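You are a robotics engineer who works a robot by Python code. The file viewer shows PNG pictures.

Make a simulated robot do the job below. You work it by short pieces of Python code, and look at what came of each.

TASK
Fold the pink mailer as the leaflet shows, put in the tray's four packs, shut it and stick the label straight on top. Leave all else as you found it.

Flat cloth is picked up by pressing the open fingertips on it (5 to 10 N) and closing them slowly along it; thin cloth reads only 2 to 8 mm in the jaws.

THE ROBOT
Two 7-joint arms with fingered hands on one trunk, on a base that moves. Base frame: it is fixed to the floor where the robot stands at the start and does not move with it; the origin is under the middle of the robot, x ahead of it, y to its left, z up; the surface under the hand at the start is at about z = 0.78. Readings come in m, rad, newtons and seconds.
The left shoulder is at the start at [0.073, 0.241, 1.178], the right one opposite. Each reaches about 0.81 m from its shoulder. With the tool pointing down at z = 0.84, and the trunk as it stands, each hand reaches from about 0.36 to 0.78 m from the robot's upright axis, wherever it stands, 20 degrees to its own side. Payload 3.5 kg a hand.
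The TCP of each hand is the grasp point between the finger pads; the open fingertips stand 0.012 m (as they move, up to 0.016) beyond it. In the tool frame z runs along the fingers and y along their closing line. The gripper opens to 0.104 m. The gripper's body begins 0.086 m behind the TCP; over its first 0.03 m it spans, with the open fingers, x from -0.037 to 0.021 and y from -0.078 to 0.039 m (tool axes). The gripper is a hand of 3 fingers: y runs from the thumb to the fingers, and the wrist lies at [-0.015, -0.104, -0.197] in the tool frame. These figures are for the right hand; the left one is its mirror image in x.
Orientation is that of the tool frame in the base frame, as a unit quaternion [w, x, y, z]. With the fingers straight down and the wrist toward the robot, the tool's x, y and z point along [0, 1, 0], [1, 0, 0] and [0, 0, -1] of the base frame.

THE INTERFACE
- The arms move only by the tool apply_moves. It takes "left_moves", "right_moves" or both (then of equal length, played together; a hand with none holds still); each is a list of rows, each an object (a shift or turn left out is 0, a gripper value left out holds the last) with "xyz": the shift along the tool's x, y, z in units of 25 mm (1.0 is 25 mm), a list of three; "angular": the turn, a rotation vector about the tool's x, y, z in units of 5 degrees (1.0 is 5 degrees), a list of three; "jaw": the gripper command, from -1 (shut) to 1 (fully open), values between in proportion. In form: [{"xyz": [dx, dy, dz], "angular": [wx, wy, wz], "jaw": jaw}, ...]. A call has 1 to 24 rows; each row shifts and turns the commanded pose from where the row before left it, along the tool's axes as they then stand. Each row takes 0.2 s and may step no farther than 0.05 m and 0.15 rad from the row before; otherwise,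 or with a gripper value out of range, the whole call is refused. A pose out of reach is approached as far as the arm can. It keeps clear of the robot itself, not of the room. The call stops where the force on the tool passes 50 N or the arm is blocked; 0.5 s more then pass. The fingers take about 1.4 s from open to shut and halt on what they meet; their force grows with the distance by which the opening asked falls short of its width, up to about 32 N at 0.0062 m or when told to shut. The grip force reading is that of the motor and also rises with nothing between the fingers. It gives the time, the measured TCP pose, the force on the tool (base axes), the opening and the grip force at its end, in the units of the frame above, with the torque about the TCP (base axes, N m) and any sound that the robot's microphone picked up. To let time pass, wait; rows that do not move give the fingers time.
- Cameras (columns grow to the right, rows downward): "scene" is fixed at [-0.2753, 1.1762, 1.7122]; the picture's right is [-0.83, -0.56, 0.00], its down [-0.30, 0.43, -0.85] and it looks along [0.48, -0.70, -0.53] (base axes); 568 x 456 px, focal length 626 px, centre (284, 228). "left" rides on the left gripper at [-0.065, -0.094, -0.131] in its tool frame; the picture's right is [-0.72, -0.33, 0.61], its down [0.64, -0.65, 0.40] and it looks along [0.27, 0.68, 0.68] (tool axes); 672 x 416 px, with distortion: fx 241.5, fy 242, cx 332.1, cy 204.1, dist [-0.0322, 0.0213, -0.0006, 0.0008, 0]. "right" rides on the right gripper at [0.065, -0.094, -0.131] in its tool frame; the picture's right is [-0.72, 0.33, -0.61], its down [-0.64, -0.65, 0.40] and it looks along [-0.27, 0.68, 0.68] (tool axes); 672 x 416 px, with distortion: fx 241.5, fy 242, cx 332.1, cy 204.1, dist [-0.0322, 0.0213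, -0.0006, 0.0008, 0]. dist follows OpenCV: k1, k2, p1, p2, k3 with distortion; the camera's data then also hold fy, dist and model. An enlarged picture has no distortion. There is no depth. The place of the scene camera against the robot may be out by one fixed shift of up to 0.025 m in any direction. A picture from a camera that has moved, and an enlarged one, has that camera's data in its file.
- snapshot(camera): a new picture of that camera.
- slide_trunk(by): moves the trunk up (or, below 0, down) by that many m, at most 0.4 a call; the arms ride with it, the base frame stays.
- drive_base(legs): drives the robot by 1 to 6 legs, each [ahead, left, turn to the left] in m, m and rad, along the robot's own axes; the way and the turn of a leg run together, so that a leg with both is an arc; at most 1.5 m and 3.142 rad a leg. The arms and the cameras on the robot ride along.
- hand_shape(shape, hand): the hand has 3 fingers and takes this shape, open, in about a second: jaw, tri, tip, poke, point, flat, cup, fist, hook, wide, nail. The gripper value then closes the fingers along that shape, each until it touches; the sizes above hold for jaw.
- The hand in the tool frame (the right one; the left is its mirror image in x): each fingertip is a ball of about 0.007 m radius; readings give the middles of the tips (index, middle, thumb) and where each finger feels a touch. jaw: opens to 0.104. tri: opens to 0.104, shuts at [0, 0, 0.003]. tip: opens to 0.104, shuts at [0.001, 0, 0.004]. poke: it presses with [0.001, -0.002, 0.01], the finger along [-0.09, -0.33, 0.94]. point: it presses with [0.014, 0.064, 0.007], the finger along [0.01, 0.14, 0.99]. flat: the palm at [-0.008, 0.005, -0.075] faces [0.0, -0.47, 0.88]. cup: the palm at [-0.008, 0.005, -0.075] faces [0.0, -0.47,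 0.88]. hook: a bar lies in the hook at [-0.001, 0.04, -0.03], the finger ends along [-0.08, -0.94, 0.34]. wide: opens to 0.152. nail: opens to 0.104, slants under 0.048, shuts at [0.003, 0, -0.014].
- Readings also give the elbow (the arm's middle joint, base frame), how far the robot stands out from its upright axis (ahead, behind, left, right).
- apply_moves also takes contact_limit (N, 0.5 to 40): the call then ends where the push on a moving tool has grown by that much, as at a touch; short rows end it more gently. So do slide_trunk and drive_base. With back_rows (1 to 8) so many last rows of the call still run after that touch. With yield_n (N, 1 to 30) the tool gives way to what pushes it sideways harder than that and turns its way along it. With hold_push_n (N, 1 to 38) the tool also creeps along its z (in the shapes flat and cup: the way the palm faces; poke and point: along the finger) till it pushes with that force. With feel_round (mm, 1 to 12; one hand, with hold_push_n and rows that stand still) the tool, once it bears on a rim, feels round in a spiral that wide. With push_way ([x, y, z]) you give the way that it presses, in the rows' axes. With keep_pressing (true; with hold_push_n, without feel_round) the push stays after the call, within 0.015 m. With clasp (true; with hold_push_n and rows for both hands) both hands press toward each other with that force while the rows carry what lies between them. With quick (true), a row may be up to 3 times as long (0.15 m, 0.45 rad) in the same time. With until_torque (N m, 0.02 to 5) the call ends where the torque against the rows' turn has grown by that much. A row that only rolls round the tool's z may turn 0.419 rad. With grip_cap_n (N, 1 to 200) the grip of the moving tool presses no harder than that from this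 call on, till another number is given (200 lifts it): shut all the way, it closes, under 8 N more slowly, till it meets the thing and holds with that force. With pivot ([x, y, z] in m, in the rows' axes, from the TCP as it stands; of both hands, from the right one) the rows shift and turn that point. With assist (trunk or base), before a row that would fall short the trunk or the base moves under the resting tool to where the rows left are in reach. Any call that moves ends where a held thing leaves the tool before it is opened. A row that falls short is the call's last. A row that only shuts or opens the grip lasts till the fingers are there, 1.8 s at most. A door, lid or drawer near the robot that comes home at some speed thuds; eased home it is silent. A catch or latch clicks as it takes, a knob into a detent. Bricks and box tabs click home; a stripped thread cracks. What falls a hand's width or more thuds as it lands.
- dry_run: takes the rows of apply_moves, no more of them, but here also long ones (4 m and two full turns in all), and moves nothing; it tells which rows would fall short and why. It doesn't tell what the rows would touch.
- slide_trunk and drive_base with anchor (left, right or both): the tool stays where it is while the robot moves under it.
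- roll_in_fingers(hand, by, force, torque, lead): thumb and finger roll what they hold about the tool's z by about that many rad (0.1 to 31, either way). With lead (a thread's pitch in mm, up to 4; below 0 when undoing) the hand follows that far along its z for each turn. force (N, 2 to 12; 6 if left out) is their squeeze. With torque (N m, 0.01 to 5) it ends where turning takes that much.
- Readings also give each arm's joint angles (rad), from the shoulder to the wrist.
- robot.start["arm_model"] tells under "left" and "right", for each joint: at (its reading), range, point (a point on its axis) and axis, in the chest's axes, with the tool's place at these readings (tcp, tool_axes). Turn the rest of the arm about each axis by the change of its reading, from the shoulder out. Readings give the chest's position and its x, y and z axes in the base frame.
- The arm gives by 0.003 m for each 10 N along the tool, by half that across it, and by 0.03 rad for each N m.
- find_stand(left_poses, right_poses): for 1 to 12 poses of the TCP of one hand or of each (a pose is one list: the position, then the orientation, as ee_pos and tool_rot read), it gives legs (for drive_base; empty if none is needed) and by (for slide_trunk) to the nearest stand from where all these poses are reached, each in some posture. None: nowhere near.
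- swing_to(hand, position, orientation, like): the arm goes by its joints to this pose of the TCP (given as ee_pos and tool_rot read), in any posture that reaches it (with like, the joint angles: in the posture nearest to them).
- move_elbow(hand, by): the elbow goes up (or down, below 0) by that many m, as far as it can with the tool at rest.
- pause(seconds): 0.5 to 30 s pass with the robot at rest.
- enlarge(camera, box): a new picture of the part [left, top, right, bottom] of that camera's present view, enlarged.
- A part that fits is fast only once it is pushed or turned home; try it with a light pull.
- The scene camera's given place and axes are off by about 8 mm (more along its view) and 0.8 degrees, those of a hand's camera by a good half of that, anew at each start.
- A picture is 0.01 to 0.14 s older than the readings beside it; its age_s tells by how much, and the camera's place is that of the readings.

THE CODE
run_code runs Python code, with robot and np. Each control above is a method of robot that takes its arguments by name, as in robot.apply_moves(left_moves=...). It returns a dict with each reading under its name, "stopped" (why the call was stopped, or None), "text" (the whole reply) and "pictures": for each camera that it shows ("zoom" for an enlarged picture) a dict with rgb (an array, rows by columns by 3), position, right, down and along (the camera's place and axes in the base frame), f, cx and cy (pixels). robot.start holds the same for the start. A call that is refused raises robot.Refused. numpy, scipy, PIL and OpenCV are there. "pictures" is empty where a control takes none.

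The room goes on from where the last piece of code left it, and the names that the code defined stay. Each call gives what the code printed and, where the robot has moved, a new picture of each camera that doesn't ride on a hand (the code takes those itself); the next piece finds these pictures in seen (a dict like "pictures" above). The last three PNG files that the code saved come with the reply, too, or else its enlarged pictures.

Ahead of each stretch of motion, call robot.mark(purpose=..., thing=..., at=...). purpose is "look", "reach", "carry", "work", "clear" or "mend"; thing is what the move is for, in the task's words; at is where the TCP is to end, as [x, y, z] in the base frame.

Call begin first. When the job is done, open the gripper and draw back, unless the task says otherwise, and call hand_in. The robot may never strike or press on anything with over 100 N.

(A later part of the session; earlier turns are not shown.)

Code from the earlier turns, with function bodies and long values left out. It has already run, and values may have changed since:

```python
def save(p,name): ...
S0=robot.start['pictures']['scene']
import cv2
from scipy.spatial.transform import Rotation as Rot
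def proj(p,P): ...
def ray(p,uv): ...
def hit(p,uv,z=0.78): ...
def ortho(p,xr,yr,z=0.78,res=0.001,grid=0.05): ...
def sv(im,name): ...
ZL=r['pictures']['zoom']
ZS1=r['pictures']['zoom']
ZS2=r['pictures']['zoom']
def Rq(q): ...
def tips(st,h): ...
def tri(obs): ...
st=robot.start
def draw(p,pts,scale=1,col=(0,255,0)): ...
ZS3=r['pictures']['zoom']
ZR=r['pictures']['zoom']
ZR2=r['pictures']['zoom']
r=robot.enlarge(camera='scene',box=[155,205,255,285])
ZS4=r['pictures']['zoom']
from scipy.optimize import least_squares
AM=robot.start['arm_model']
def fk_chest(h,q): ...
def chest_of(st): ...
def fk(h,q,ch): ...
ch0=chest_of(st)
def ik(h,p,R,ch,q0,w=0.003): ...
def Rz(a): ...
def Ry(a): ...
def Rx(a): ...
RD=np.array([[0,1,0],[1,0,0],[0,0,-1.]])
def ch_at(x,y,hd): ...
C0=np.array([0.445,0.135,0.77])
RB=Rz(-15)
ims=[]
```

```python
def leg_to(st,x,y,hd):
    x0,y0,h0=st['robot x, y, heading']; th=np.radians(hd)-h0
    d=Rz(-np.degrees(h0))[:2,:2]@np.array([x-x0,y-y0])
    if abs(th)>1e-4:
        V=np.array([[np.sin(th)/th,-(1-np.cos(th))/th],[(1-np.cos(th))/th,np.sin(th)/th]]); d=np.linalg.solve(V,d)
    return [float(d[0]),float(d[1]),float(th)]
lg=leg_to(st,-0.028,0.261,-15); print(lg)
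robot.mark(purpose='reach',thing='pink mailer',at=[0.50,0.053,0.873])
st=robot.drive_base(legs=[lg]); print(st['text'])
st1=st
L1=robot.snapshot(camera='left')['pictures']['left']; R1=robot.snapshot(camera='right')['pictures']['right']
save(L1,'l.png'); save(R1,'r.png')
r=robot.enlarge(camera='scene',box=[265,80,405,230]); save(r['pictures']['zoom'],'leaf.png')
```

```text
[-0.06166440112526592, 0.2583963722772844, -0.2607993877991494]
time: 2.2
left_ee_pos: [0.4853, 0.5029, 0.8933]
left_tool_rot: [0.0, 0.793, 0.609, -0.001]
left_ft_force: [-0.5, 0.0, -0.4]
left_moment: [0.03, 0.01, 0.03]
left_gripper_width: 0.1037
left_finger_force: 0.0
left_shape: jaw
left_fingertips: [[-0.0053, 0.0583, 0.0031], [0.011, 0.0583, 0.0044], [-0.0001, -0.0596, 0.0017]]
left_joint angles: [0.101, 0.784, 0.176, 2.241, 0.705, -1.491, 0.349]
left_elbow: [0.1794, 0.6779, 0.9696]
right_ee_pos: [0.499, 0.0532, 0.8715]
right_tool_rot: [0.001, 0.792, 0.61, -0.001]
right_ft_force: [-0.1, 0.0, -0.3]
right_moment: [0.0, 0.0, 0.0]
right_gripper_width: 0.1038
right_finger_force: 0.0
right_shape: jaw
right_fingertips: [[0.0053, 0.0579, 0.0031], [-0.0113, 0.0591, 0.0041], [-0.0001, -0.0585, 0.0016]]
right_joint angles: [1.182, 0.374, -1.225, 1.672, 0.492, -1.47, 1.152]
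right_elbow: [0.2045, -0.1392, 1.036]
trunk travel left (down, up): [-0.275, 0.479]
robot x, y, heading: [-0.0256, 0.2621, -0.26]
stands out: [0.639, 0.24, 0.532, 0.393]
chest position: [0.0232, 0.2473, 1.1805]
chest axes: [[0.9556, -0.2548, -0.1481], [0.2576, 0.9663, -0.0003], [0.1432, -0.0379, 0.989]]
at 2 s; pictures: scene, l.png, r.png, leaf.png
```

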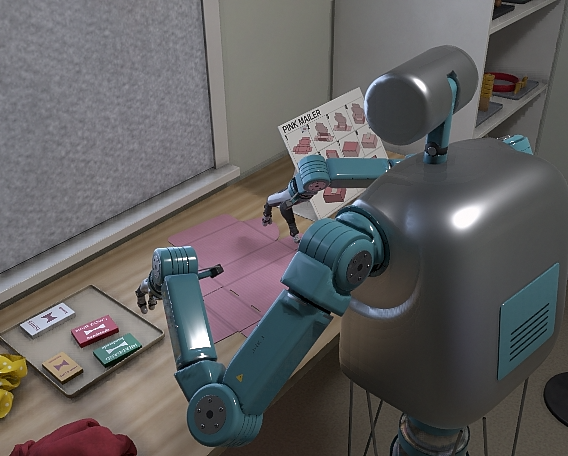

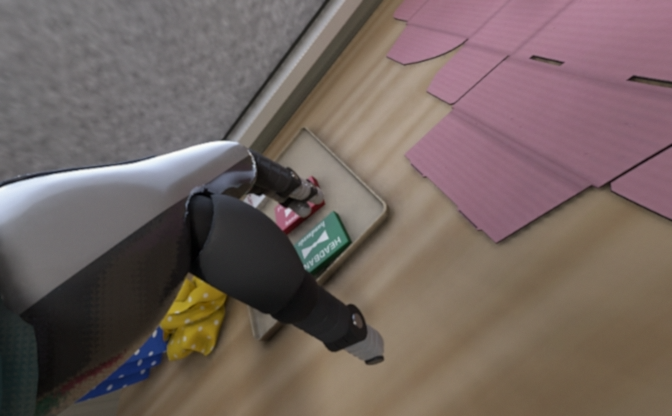

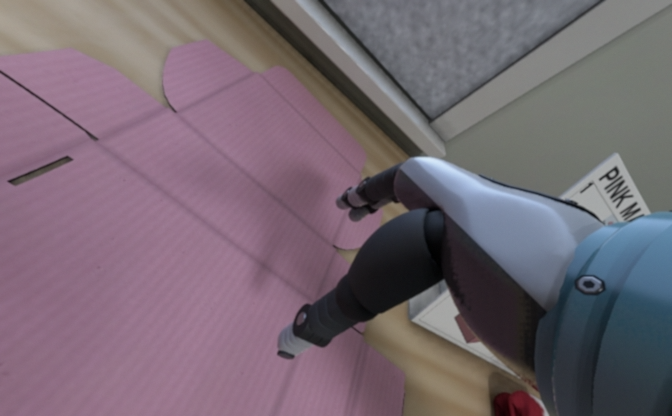

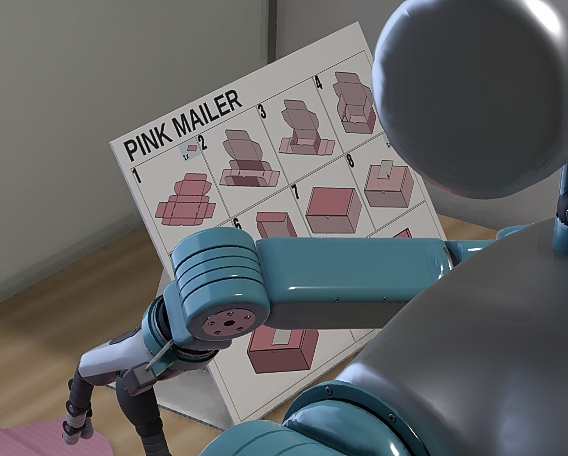

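```python
def zoom(cam,box,name=None,scale=2,pts=[]):
    z=robot.enlarge(camera=cam,box=box)['pictures']['zoom']
    if name: sv(draw(z,pts,scale),name)
    return z
zoom('scene',[285,115,340,160],'a.png');zoom('scene',[325,100,380,145],'b.png');zoom('scene',[322,128,387,172],'c.png')
S1=seen['scene']
```

```text
at 2 s; pictures: a.png, b.png, c.png
```

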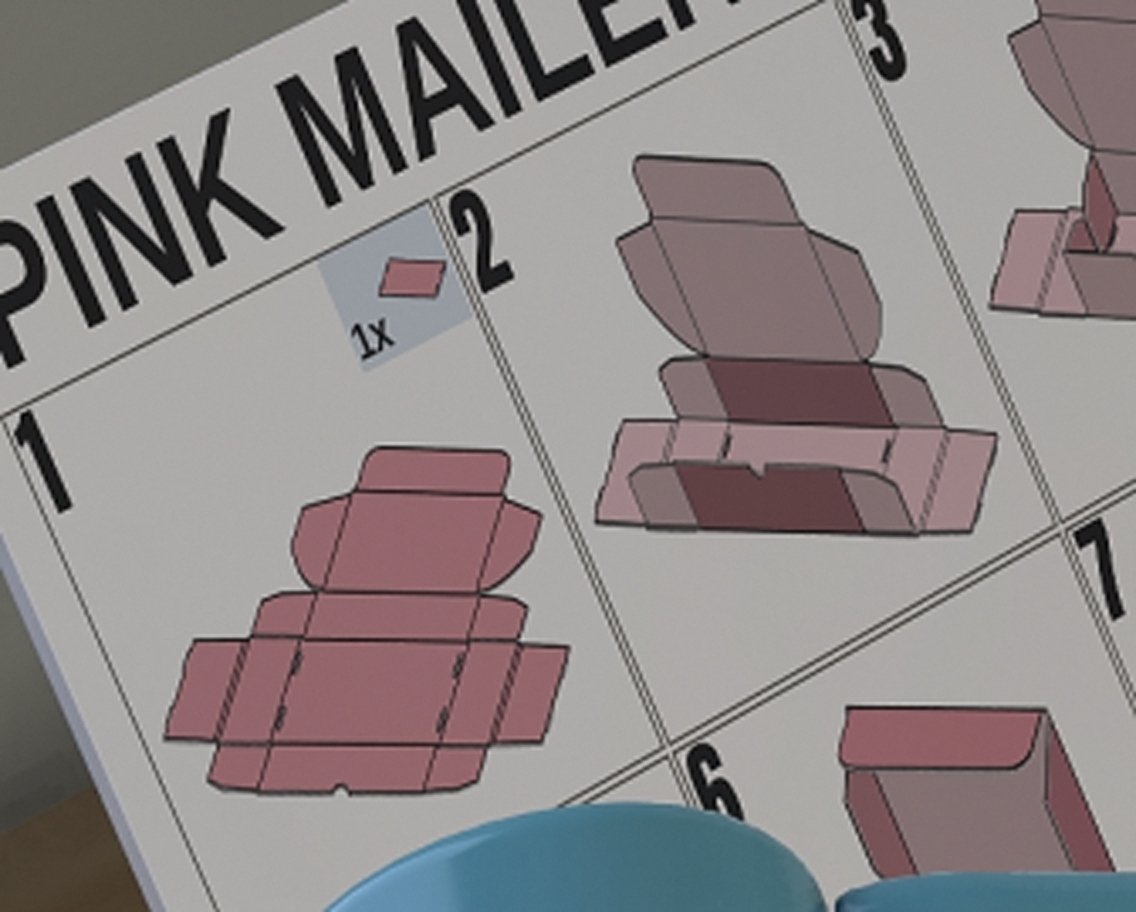

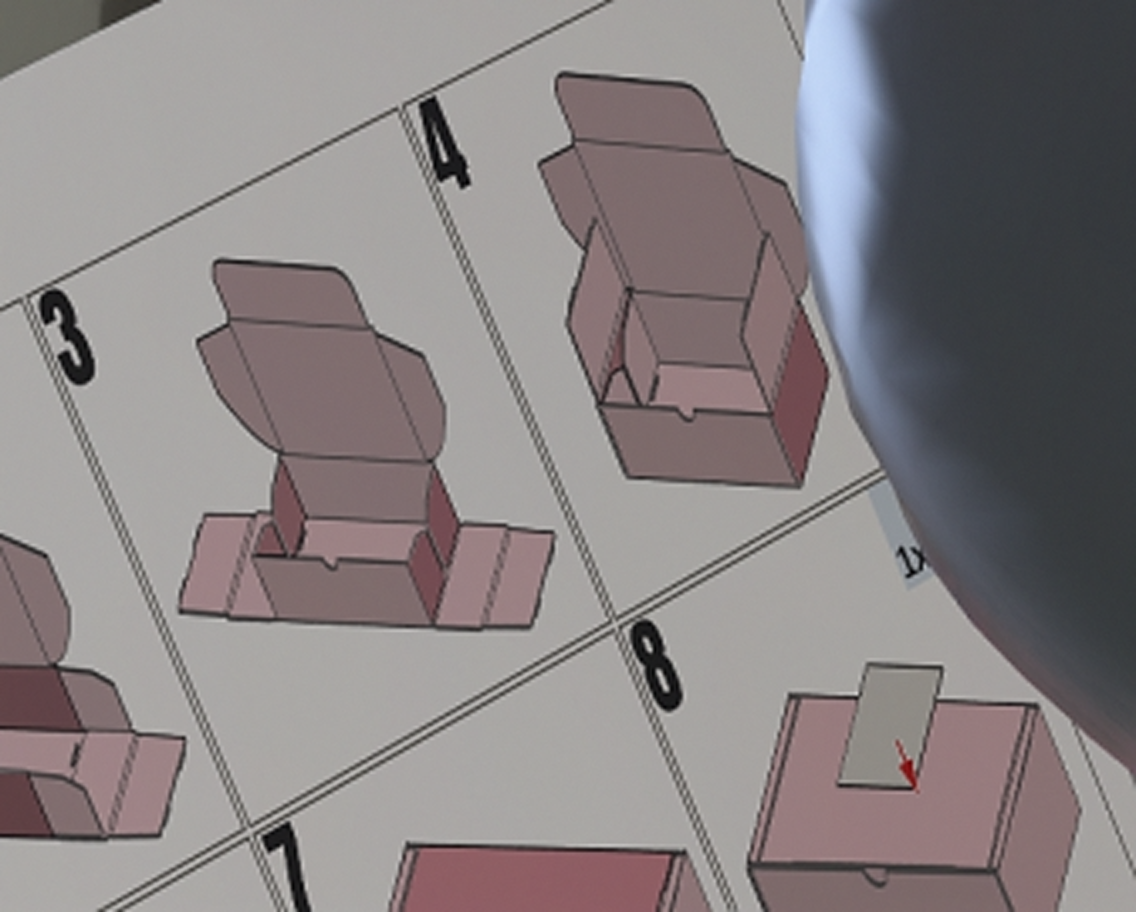

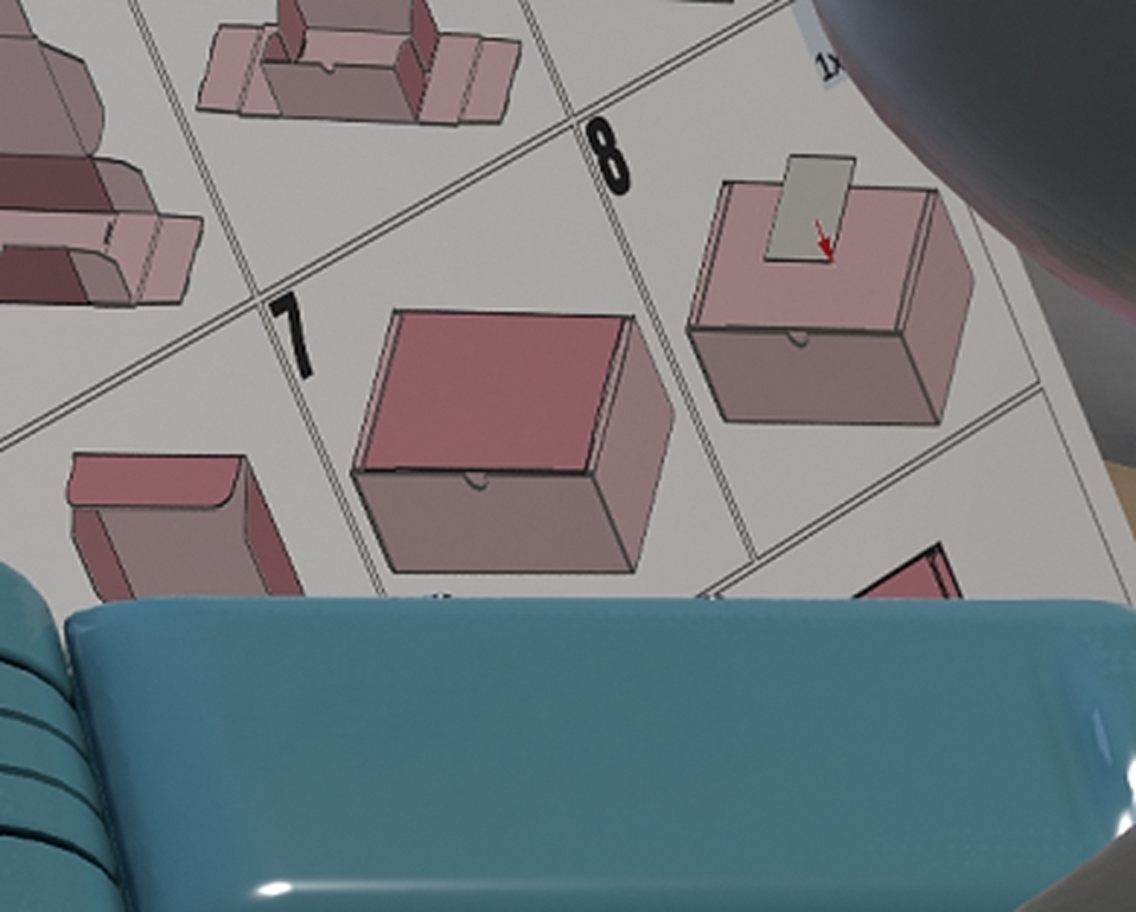

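```python
ZL1=zoom('left',[380,0,672,260],'a.png')
ZR1=zoom('right',[0,20,300,230],'b.png')
ZS5=zoom('scene',[165,205,305,345],'c.png')
ZR1b=zoom('right',[280,230,620,416])
```

```text
at 2 s; pictures: a.png, b.png, c.png
```

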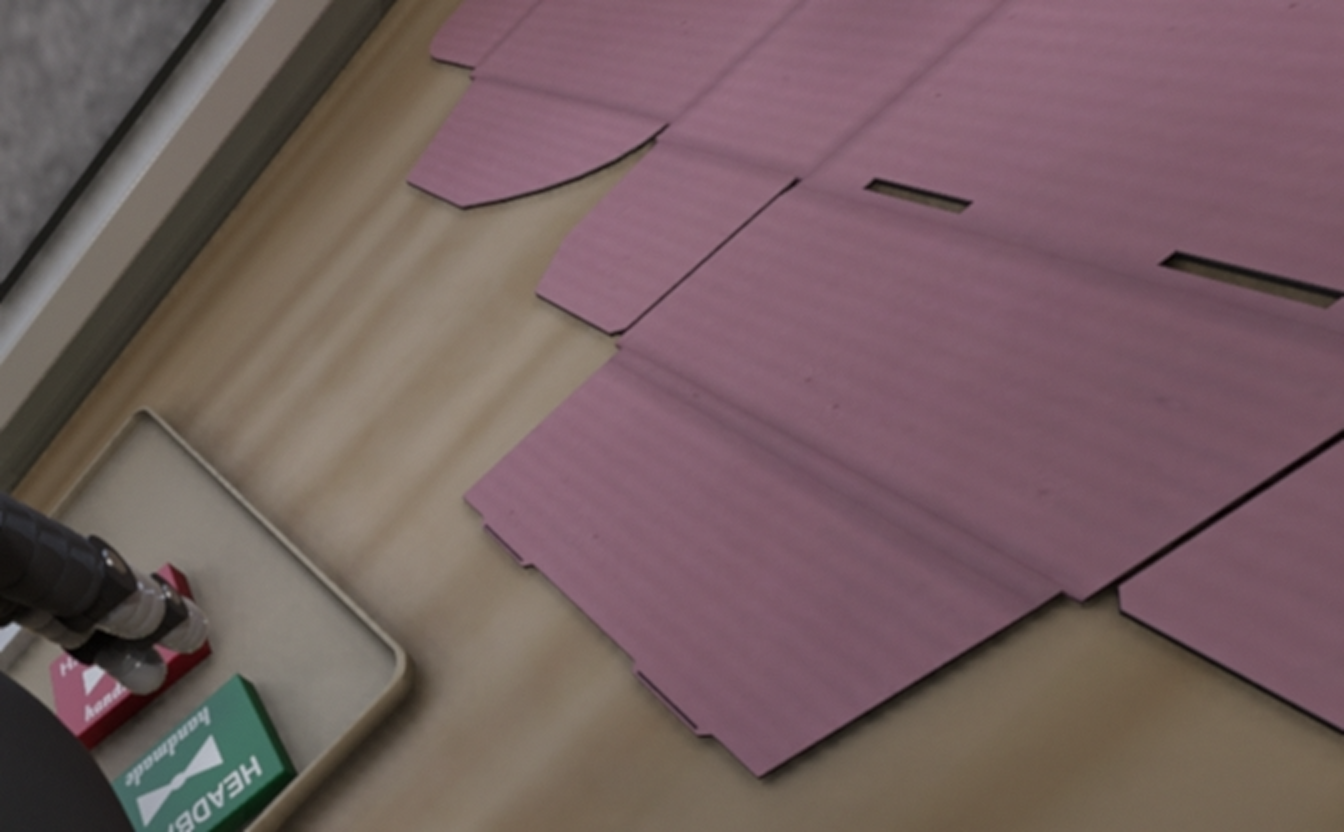

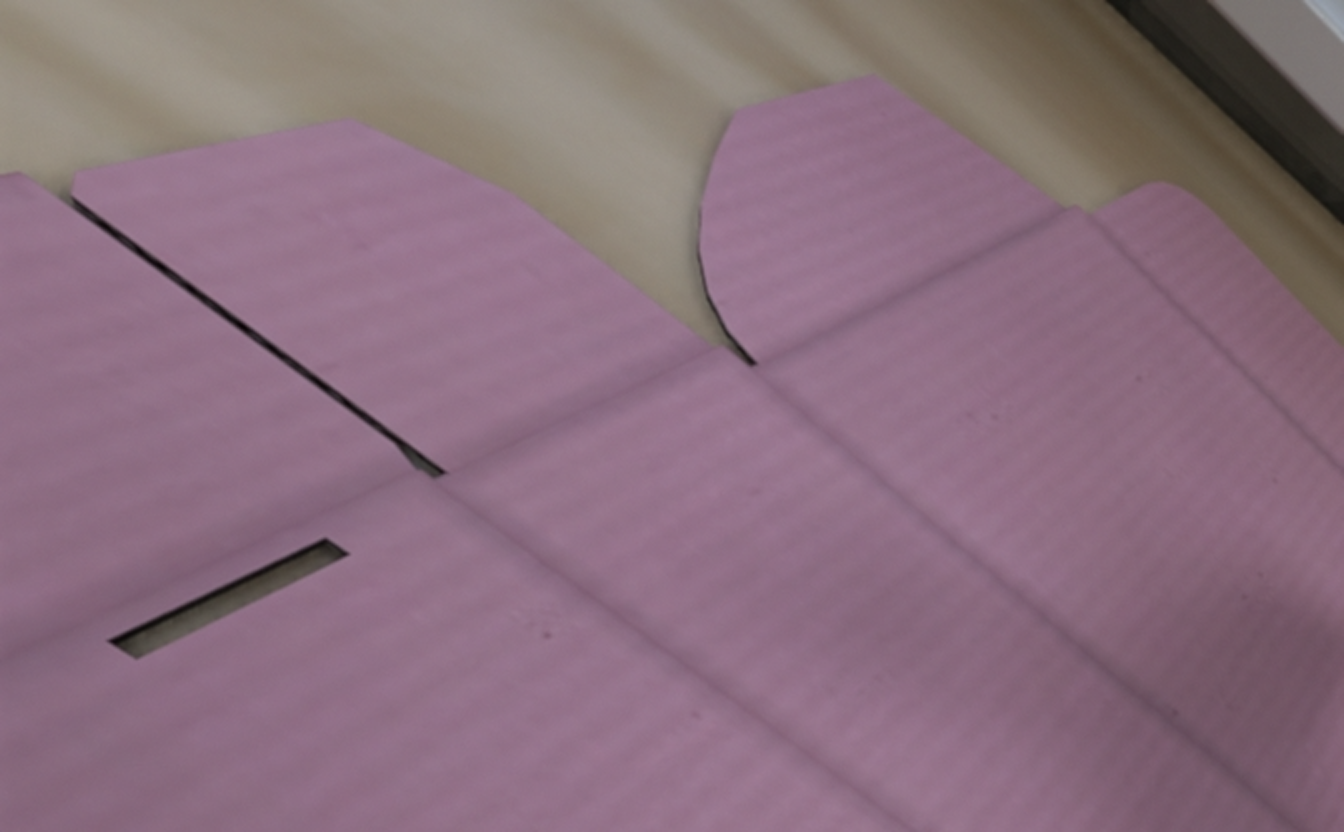

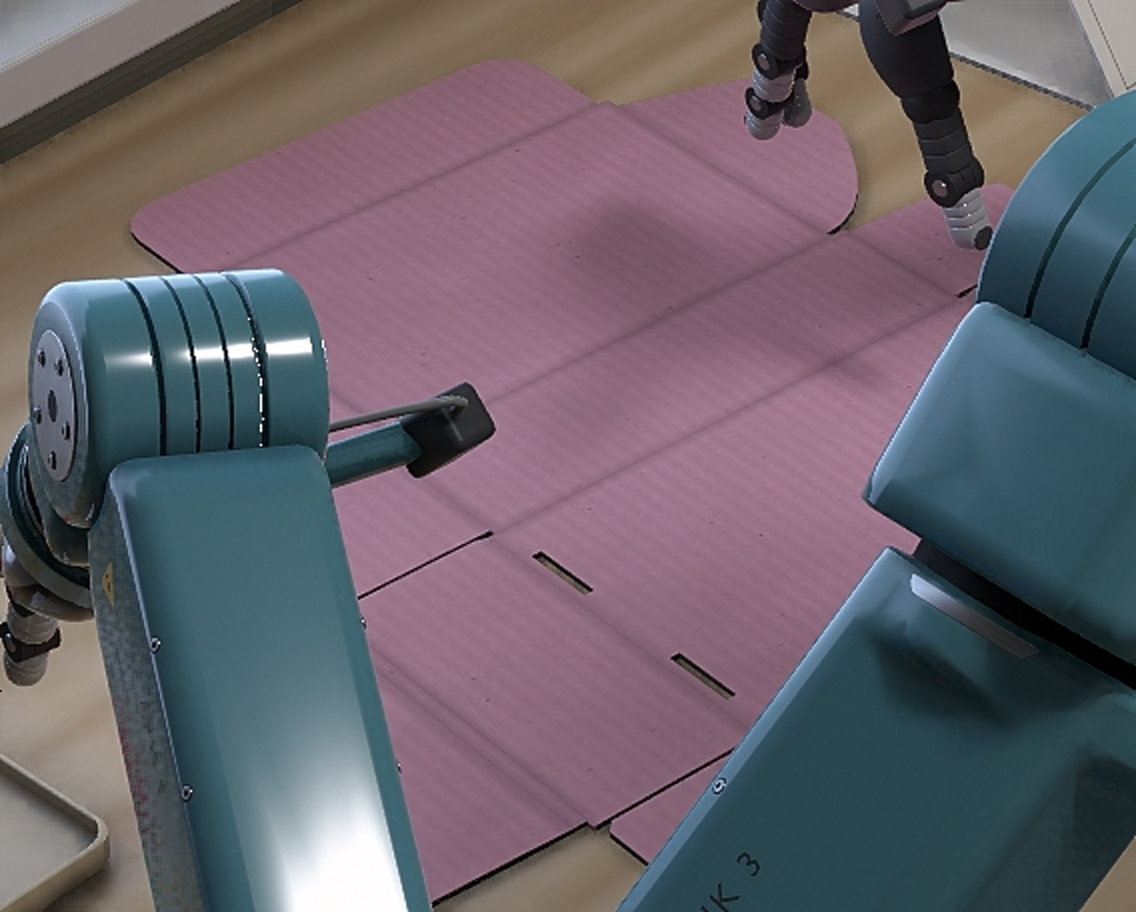

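```python
OBS=[]  # (pic, cam, name, uv)
def add(p,cam,d,s=2.0):
    for k,uv in d.items(): OBS.append((p,cam,k,np.array(uv,float)/s))
add(ZL,'left',dict(Afo=(706,46),Afi=(718,40),Ani=(762,104),Ano=(748,111),Bfo=(829,239),Bfi=(847,232),Bni=(914,332),Bno=(896,339),in_far=(344,225),in_near=(409,570),ow_near=(638,521),br_near=(632,508),ow_far=(493,121),fslit=(941,428),bslit=(675,9),fear1=(661,521),fear1b=(653,538),fear2=(727,742),fear3=(866,789),bear_b=(496,108),bear2=(466,37)))
add(ZS1,'scene',dict(Afo=(666,202),Afi=(680,194),Bni=(989,420),Bno=(975,429),Bfi=(899,355),in_far=(83,452),in_near=(460,774),ow_near=(765,630),br_near=(751,623),ow_far=(343,299),fslit=(1035,482),bslit=(600,160),fear1=(793,621),fear1b=(791,641),fear2=(929,747),fear3=(1053,724),bear_b=(339,282),bear2=(225,191)))
add(ZL1,'left',dict(Afo=(863,188),Afi=(876,177),Ani=(973,201),Ano=(961,213),Bfo=(1157,264),Bfi=(1176,251),Bno=(1328,308),in_far=(464,496),in_near=(760,776),ow_near=(1083,601),br_near=(1061,591),ow_far=(616,345),bslit=(797,178),fear1=(1118,587),fear1b=(1121,610),bear_b=(610,333),bear2=(536,292),dustL1=(406,181),dustL2=(465,206),dustL0=(668,123),lidL=(470,77),tuckL0=(474,67)))
add(ZR1,'right',dict(Afo=(327,538),Afi=(350,553),Ani=(135,659),Ano=(106,641),bslit=(446,472),bear_b=(75,174),bear2=(351,120),bwL=(722,347),dustL0=(757,365),dustL2=(735,109),dustL1=(873,74),lidL=(1078,207),tuckL0=(1093,213),ow_far=(19,172)))
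add(ZR2,'right',dict(dustL0=(169,164),bwL=(127,134),lidL=(768,182),tuckL0=(779,194),lidR=(1172,720)))
add(ZR,'right',dict(Cfi=(250,592),Cfo=(264,606),Cno=(65,758),Cni=(48,741),bslitR=(378,528),bearR_b=(584,728),bearR2=(707,575),dustR0=(591,333),lidR=(843,150)))
add(ZS4,'scene',dict(lidL=(242,505),tuckL0=(258,492),dustL1=(82,655),dustL2=(216,758)))
add(ZS5,'scene',dict(Afo=(532,556),Afi=(541,551),Ani=(593,589),Ano=(584,594),Bfo=(670,658),Bfi=(679,653),Bni=(735,693),Bno=(726,698),bslit=(491,532),ow_near=(595,826),br_near=(586,821),dustR0=(829,233),lidR=(607,101),bslitR=(957,295)))
add(ZS2,'scene',dict(Cfi=(107,185),Cfo=(115,182),Cno=(161,212),Cni=(153,216),bslitR=(83,161),bearR2=(124,64),bearR_b=(189,102)),1.0)
CTL=[]
def ctl(p,cam,P,uvs,s=2.0,sig=0.0015):
    for a,b in zip(P,uvs):
        if b is not None: CTL.append((p,cam,a,np.array(b,float)/s,sig))
st0=robot.start
ctl(ZS1,'scene',tips(st0,'left'),[(427,150),(371,193),(842,352)])
ctl(ZS3,'scene',tips(st0,'right'),[(269,501),(312,476),(706,621)])
ctl(ZS5,'scene',tips(st1,'right'),[(763,121),(796,109),(968,231)])
ctl(ZL,'left',tips(st0,'left'),[(276,217),(232,260),None])
ctl(ZR,'right',tips(st0,'right'),[(916,208),(953,241),None])
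def corr(p,c):
    A=np.array([p['right'],p['down'],p['along']],float).T
    U,_,Vt=np.linalg.svd(A); A=U@Vt
    B=A@Rot.from_rotvec(c[3:]).as_matrix(); q=dict(p); q['position']=np.asarray(p['position'])+A@c[:3]; q['right'],q['down'],q['along']=B.T; return q
names=sorted({o[2] for o in OBS})
X0=np.array([tri([(o[0],o[3]) for o in OBS if o[2]==n])[0] for n in names])
cams=['left','right','scene']
basepts=[n for n in names if n[0] in 'ABC']
def res(x):
    cs={c:x[6*i:6*i+6] for i,c in enumerate(cams)}; X=x[18:].reshape(-1,3); out=[]; cache={}
    def g(p,c):
        if id(p) not in cache: cache[id(p)]=corr(p,cs[c])
        return cache[id(p)]
    for p,c,n,uv in OBS:
        q=g(p,c); P=X[names.index(n)]; d=np.linalg.norm(P-q['position'])
        out+=list((proj(q,P)-uv)*d/q['f']/0.0005)
    for p,c,P,uv,sg in CTL:
        q=g(p,c); d=np.linalg.norm(P-q['position']); out+=list((proj(q,P)-uv)*d/q['f']/sg)
    for c in cams:
        out+=list(cs[c][:3]/(0.003 if c!='scene' else 0.015))+list(cs[c][3:]/(0.006 if c!='scene' else 0.01))
    zb=np.array([X[names.index(n),2] for n in basepts]); out+=list((zb-zb.mean())/0.0003)
    return np.array(out)
s=least_squares(res,np.r_[np.zeros(18),X0.ravel()],loss='soft_l1',x_scale=0.001)
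CAL={c:s.x[6*i:6*i+6] for i,c in enumerate(cams)}; PT=dict(zip(names,s.x[18:].reshape(-1,3)))
print(CAL, np.sqrt(np.mean(s.fun**2)))
for n in names: print(n,PT[n],RB.T@(PT[n]-C0))
print(np.round(s.fun[2*len(OBS):2*len(OBS)+2*len(CTL)],1))
```

```text
{'left': array([ 0.0024, -0.0004,  0.0043, -0.0025, -0.0012, -0.0017]), 'right': array([-0.0024, -0.0052, -0.0061,  0.0042,  0.0003, -0.0157]), 'scene': array([ 0.004 , -0.0053, -0.0189,  0.0035, -0.0008,  0.0112])} 0.5786921641738295
Afi [0.5298 0.2323 0.7833] [0.0567 0.1159 0.0133]
Afo [0.5309 0.2364 0.7832] [0.0567 0.1202 0.0132]
Ani [0.4984 0.2404 0.7835] [0.0243 0.1156 0.0135]
Ano [0.4993 0.2445 0.7835] [0.0241 0.1199 0.0135]
Bfi [0.4487 0.2531 0.7834] [-0.027   0.115   0.0134]
Bfo [0.45   0.2573 0.7835] [-0.0269  0.1194  0.0135]
Bni [0.4173 0.261  0.7835] [-0.0594  0.1145  0.0135]
Bno [0.4181 0.2652 0.7835] [-0.0596  0.1188  0.0135]
Cfi [0.4726 0.0096 0.7835] [ 0.0591 -0.1139  0.0135]
Cfo [0.4715 0.0053 0.7835] [ 0.0592 -0.1184  0.0135]
Cni [0.4409 0.0179 0.7833] [ 0.0264 -0.1142  0.0133]
Cno [0.4398 0.0135 0.7834] [ 0.0265 -0.1187  0.0134]
bear2 [0.623  0.291  0.7821] [0.1315 0.1968 0.0121]
bearR2 [ 0.5259 -0.0872  0.7828] [ 0.1356 -0.1937  0.0128]
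bearR_b [ 0.4799 -0.0755  0.7826] [ 0.0882 -0.1943  0.0126]
bear_b [0.5769 0.3028 0.7822] [0.084  0.1962 0.0122]
br_near [0.4201 0.3461 0.7831] [-0.0787  0.1974  0.0131]
bslit [0.5545 0.2323 0.7824] [0.0806 0.1223 0.0124]
bslitR [ 0.4941 -0.0022  0.7832] [ 0.0829 -0.1198  0.0132]
bwL [0.6224 0.2149 0.7814] [0.1507 0.1231 0.0114]
dustL0 [0.623  0.2064 0.782 ] [0.1535 0.1151 0.012 ]
dustL1 [0.7567 0.2379 0.7818] [0.2744 0.1801 0.0118]
dustL2 [0.7006 0.2518 0.7825] [0.2166 0.179  0.0125]
dustR0 [ 0.566  -0.0122  0.7832] [ 0.155  -0.1109  0.0132]
fear1 [0.4127 0.3412 0.7834] [-0.0846  0.1908  0.0134]
fear1b [0.4098 0.3458 0.7828] [-0.0886  0.1945  0.0128]
fear2 [0.3632 0.3579 0.7841] [-0.1367  0.1942  0.0141]
fear3 [0.3448 0.3372 0.7841] [-0.1491  0.1694  0.0141]
fslit [0.3958 0.2731 0.7835] [-0.0833  0.1207  0.0135]
in_far [0.5838 0.3831 0.7827] [0.0698 0.2756 0.0127]
in_near [0.4421 0.4191 0.7832] [-0.0764  0.2737  0.0132]
lidL [0.7707 0.1685 0.7805] [0.3059 0.1166 0.0105]
lidR [ 0.7142 -0.0501  0.7811] [ 0.3079 -0.1091  0.0111]
ow_far [0.572  0.3068 0.7818] [0.0782 0.1988 0.0118]
ow_near [0.4158 0.3467 0.7834] [-0.083   0.197   0.0134]
tuckL0 [0.7708 0.1634 0.7817] [0.3073 0.1117 0.0117]
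[-1.2  0.3 -0.2  0.3 -0.  -0.5  0.3 -0.7 -0.7 -0.9 -0.7 -0.6  0.9  1.2 -0.1  0.9  0.1  0.5 -0.2 -0.1  0.6 -0.3  0.5  0.5  0.1  0.4]
at 2 s; pictures: none, as the robot has not moved
```

```python
from scipy.spatial.transform import Slerp
ZT=0.780
BOX={'O':np.array([0.445,0.135,ZT])+RB@np.array([-0.0002,0.0008,0]),'hd':-14.44}
def B2W(p): return BOX['O']+np.asarray(p,float)@Rz(BOX['hd']).T
def W2B(P): return (np.asarray(P,float)-BOX['O'])@Rz(BOX['hd'])
def RW(Rb): return Rz(BOX['hd'])@Rb
def RtoB(R): return Rz(BOX['hd']).T@R
CMD={}
def sync(h): CMD[h]=(np.array(st[h+'_ee_pos'],float),Rq(st[h+'_tool_rot']))
sync('left');sync('right')
JAW={'left':1.0,'right':1.0}
def pose(pb,Rb,ref=(0,0,0)):
    R=RW(Rb); return (B2W(pb)-R@np.asarray(ref,float),R)
def lerp(a,b,t):
    w=Rot.from_matrix(a[1].T@b[1]).as_rotvec()
    return (a[0]+(b[0]-a[0])*t,a[1]@Rot.from_rotvec(w*t).as_matrix())
def dist(a,b): return np.linalg.norm(b[0]-a[0]),np.linalg.norm(Rot.from_matrix(a[1].T@b[1]).as_rotvec())
def path(start,wps,n=None,step=0.04,rstep=0.14,smooth=True):
    """poses along the polyline start->wps, evenly timed, corners rounded"""
    P=[start]+list(wps); c=[max(dist(a,b)[0]/step,dist(a,b)[1]/rstep,1e-6) for a,b in zip(P,P[1:])]
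    cum=np.r_[0,np.cumsum(c)]
    if n is None: n=max(1,int(np.ceil(cum[-1]-1e-6)))
    out=[]
    for s in np.linspace(0,cum[-1],n+1)[1:]:
        i=min(np.searchsorted(cum,s-1e-9)-1,len(c)-1); i=max(i,0); out.append(lerp(P[i],P[i+1],(s-cum[i])/c[i]))
    return out
def torows(start,poses,jaws=None):
    rows=[];p,R=start
    for i,(q,S) in enumerate(poses):
        r={'xyz':(R.T@(q-p)/0.025).tolist(),'angular':(np.degrees(Rot.from_matrix(R.T@S).as_rotvec())/5).tolist()}
        if jaws is not None and jaws[i] is not None: r['jaw']=float(np.clip(jaws[i],-1,1))
        rows.append(r);p,R=q,S
    return rows
def jawv(w): return 2*w/0.104-1
def mk(L=None,R=None,jl=None,jr=None):
    n=max(len(x) for x in (L,R) if x is not None); a={};ends={}
    for h,P,j in(('left',L,jl),('right',R,jr)):
        if P is None: continue
        P=list(P)+[P[-1]]*(n-len(P))
        if j is not None:
            j=[j]*n if np.isscalar(j) else list(j)+[j[-1]]*(n-len(j))
        a[h+'_moves']=torows(CMD[h],P,j); ends[h]=P[-1]
    return a,ends
def rep(hs=('left','right')):
    print('t',st['time'],'stopped:',st['stopped'])
    for h in hs:
        p=np.array(st[h+'_ee_pos']);R=Rq(st[h+'_tool_rot']); e=RW(np.eye(3)).T@(p-CMD[h][0])
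        print(h,'tcp',W2B(p),'err',np.round(e*1000,1),round(np.degrees(dist((p,R),CMD[h])[1]),2),'F',np.round(RtoB(np.array(st[h+'_ft_force'])),1),'w',st[h+'_gripper_width'],'gf',st[h+'_finger_force'],'elb',np.round(W2B(st[h+'_elbow']),2))
        print('   tips',np.round(W2B(tips(st,h))*1000,1).tolist())
    known=set(robot.start.keys())
    for l in st['text'].split('\n'):
        if l.split(':')[0] not in known and l.strip(): print('   >>',l)
LOG=[]
def go(L=None,R=None,jl=None,jr=None,quiet=False,**kw):
    global st
    a,ends=mk(L,R,jl,jr); st=robot.apply_moves(**a,**kw); LOG.append(st)
    for h in ends: CMD[h]=ends[h]
    if not quiet: rep(tuple(ends))
    if st['stopped'] or any(k in kw for k in('hold_push_n','yield_n','until_torque')):
        for h in ends: sync(h)
    return st
def dry(L=None,R=None):
    a,_=mk(L,R); r=robot.dry_run(**a); print(r['text']); return r
def both(Lw,Rw,**k):
    n=max(len(path(CMD['left'],Lw,**k)),len(path(CMD['right'],Rw,**k)))
    return path(CMD['left'],Lw,n=n,**k),path(CMD['right'],Rw,n=n,**k)
def snap(cam): return corr(robot.snapshot(camera=cam)['pictures'][cam],CAL[cam])
def zoomc(cam,box): return corr(robot.enlarge(camera=cam,box=box)['pictures']['zoom'],CAL[cam])
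MID=np.array(st['right_fingertips'][1])
RLh=Rz(-90)@RD@Rx(-1.0)
print((RLh@np.array(st['left_fingertips']).T).T)
Lw=[pose((0.02,0.04,0.045),RLh)]
RRf=Ry(10)@Rz(90)@RD
print(RRf[:,2])
Rw=[pose((-0.172,-0.03,0.04),RRf,MID)]
Lp,Rp=both(Lw,Rw); print(len(Lp))
dry(Lp,Rp)
dry(None,Rw+[pose((-0.165,-0.03,0.007),RRf,MID),pose((-0.13,-0.03,0.06),Ry(-15)@Rz(90)@RD,MID),pose((-0.06,-0.03,0.06),Ry(-25)@Rz(90)@RD,MID)])
```

```text
[[-0.0053 -0.0583 -0.0021]
 [ 0.011  -0.0584 -0.0034]
 [-0.0001  0.0596 -0.0027]]
[-0.1736  0.     -0.9848]
12
every row is in reach
left fingertips at the last pose, as now bent (base frame): [[0.455, 0.113, 0.823], [0.471, 0.108, 0.822], [0.49, 0.225, 0.822]]
right fingertips at the last pose, as now bent (base frame): [[0.255, 0.153, 0.825], [0.271, 0.15, 0.821], [0.232, 0.038, 0.825]]
every row is in reach
right fingertips at the last pose, as now bent (base frame): [[0.364, 0.125, 0.835], [0.38, 0.122, 0.841], [0.34, 0.01, 0.838]]
at 2 s; pictures: scene
```

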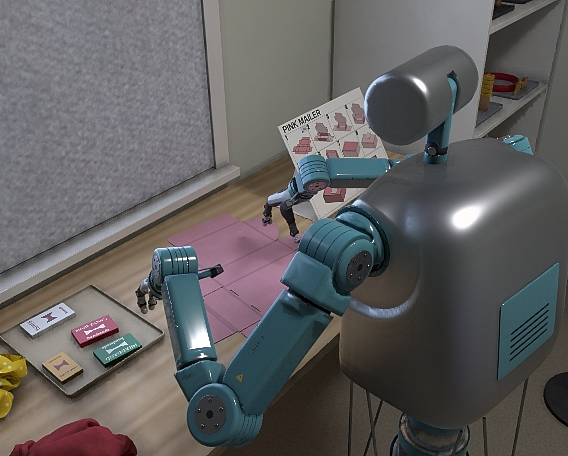

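```python
robot.mark(purpose='reach',thing='pink mailer, base and front wall',at=Rw[-1][0].tolist())
go(Lp,Rp)
L2=snap('left');R2=snap('right');save(L2,'l.png');save(R2,'r.png')
sv(ortho(L2,(0.1,0.7),(-0.7,0.4),z=0.783,res=0.001),'o.png')
print(st['left_joint angles'],st['right_joint angles'],st['chest position'])
```

```text
t 5.0 stopped: None
left tcp [0.0205 0.0399 0.0455] err [ 0.5 -0.1  0.5] 0.15 F [ 0.6  0.2 -0.2] w 0.1037 gf 0.1 elb [-0.2   0.3   0.19]
   tips [[15.1, -18.4, 43.3], [31.4, -18.4, 42.0], [20.4, 99.5, 42.9]]
right tcp [-0.1823 -0.088   0.0476] err [0.1 1.1 1.6] 0.14 F [0.2 0.3 0.3] w 0.1038 gf 0.1 elb [-0.24 -0.45  0.27]
   tips [[-188.1, -30.1, 45.6], [-171.9, -28.9, 41.7], [-182.5, -146.5, 45.9]]
   >> left joints allow a turn about the tool's z of: [1.047, -2.269]
   >> right joints allow a turn about the tool's z of: [1.745, -3.142]
[0.892, 0.244, -0.707, 1.365, 1.161, -1.41, -0.915] [1.082, 0.859, -1.424, 2.136, 1.445, -0.948, -0.398] [0.0231, 0.2476, 1.1826]
at 5 s; pictures: scene, l.png, r.png, o.png
```

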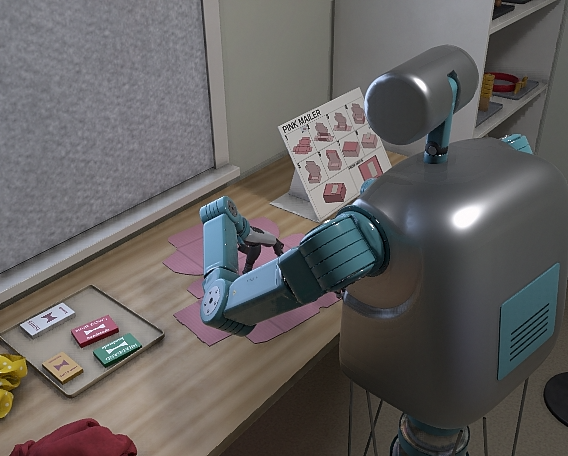

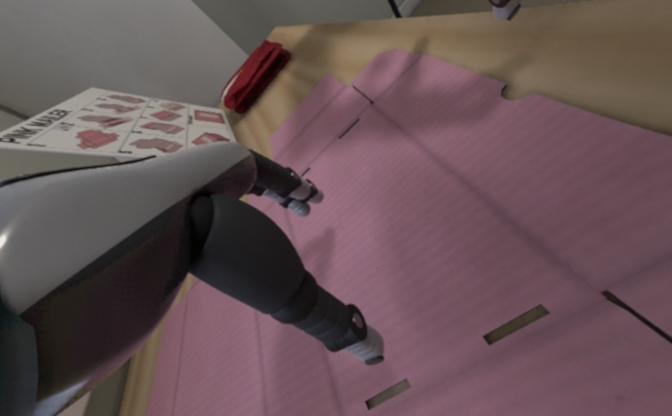

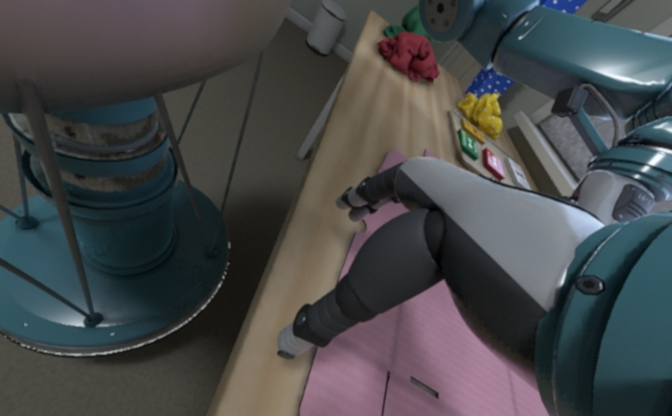

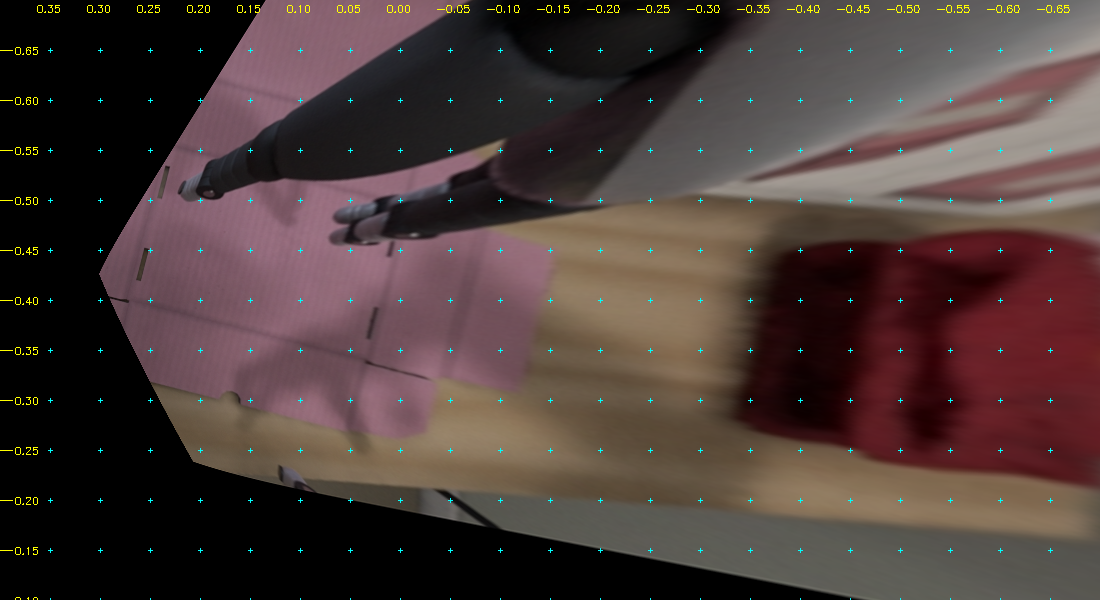

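```python
zoom('left',[170,10,330,150],'a.png');zoom('right',[350,0,560,200],'b.png');zoom('scene',[275,125,395,222],'c.png')
```

```text
at 5 s; pictures: a.png, b.png, c.png
```

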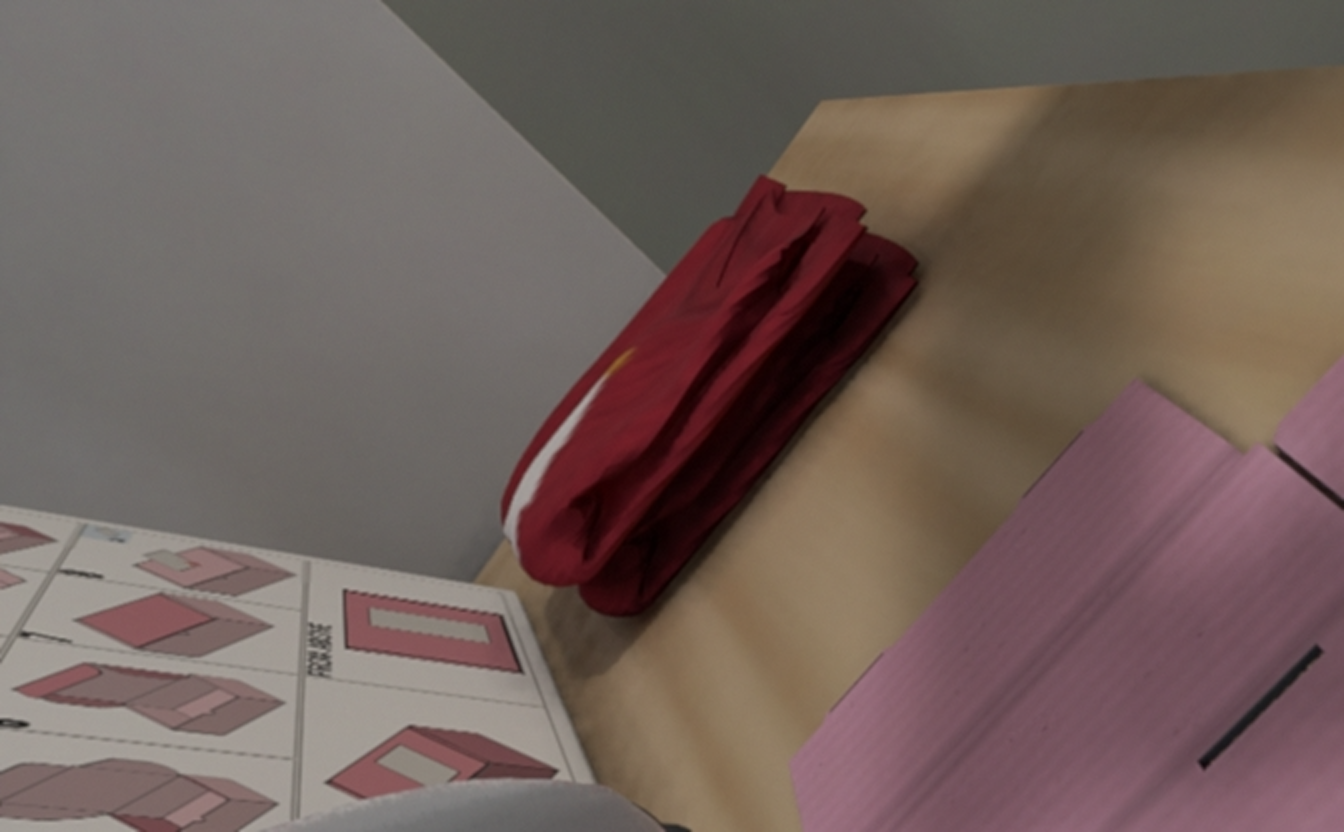

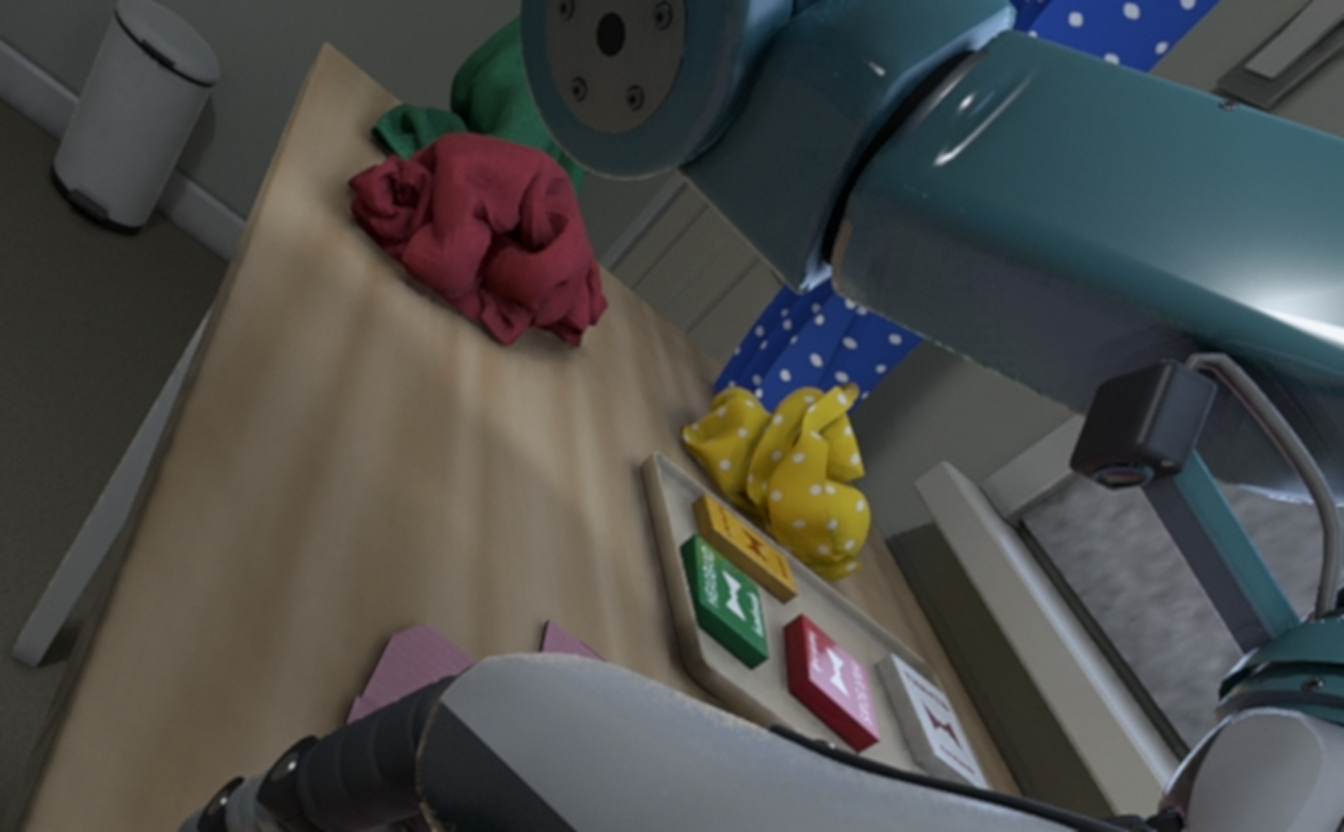

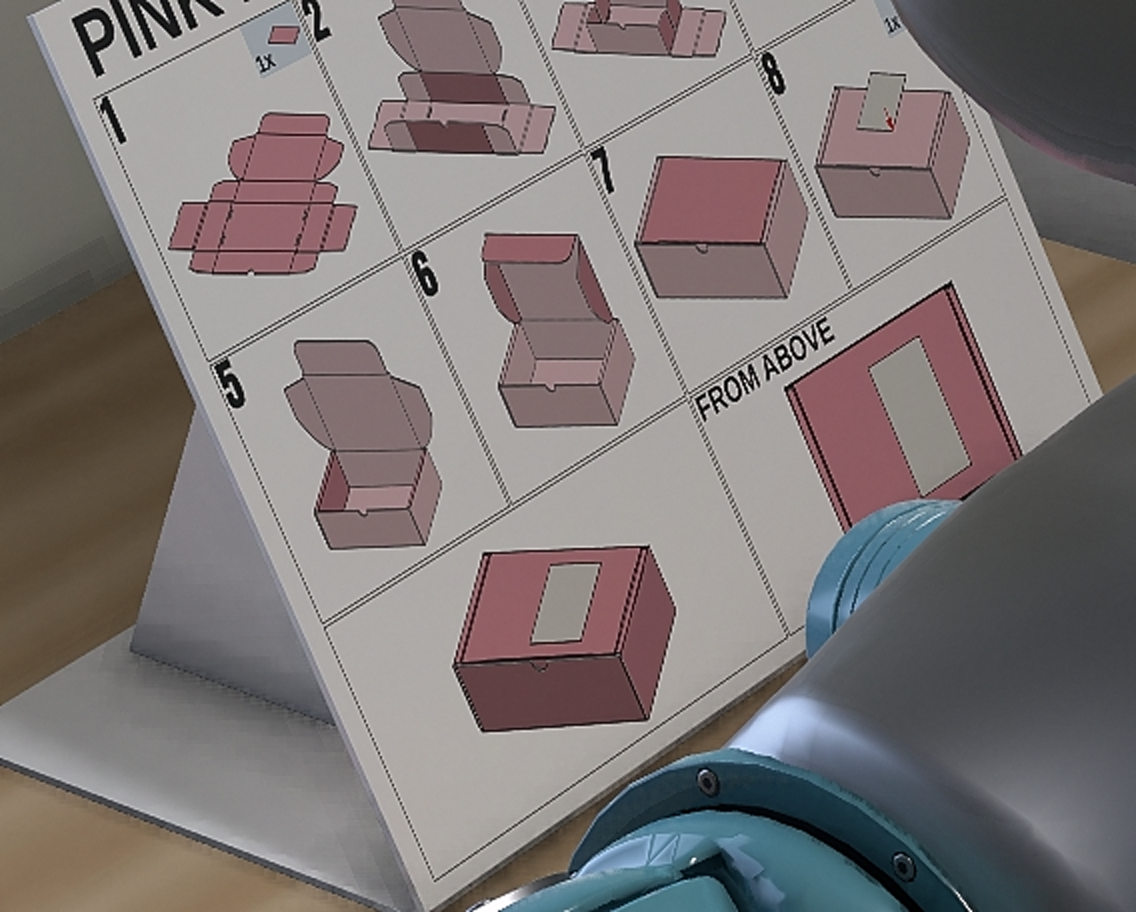

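```python
zoom('scene',[450,0,568,150],'a.png')
im=cv2.resize(np.ascontiguousarray(S0['rgb']),None,fx=2.5,fy=2.5,interpolation=cv2.INTER_CUBIC); sv(im,'b.png')
im=cv2.resize(np.ascontiguousarray(R1['rgb']),None,fx=2,fy=2,interpolation=cv2.INTER_CUBIC); sv(im,'c.png')
```

```text
at 5 s; pictures: a.png, b.png, c.png
```

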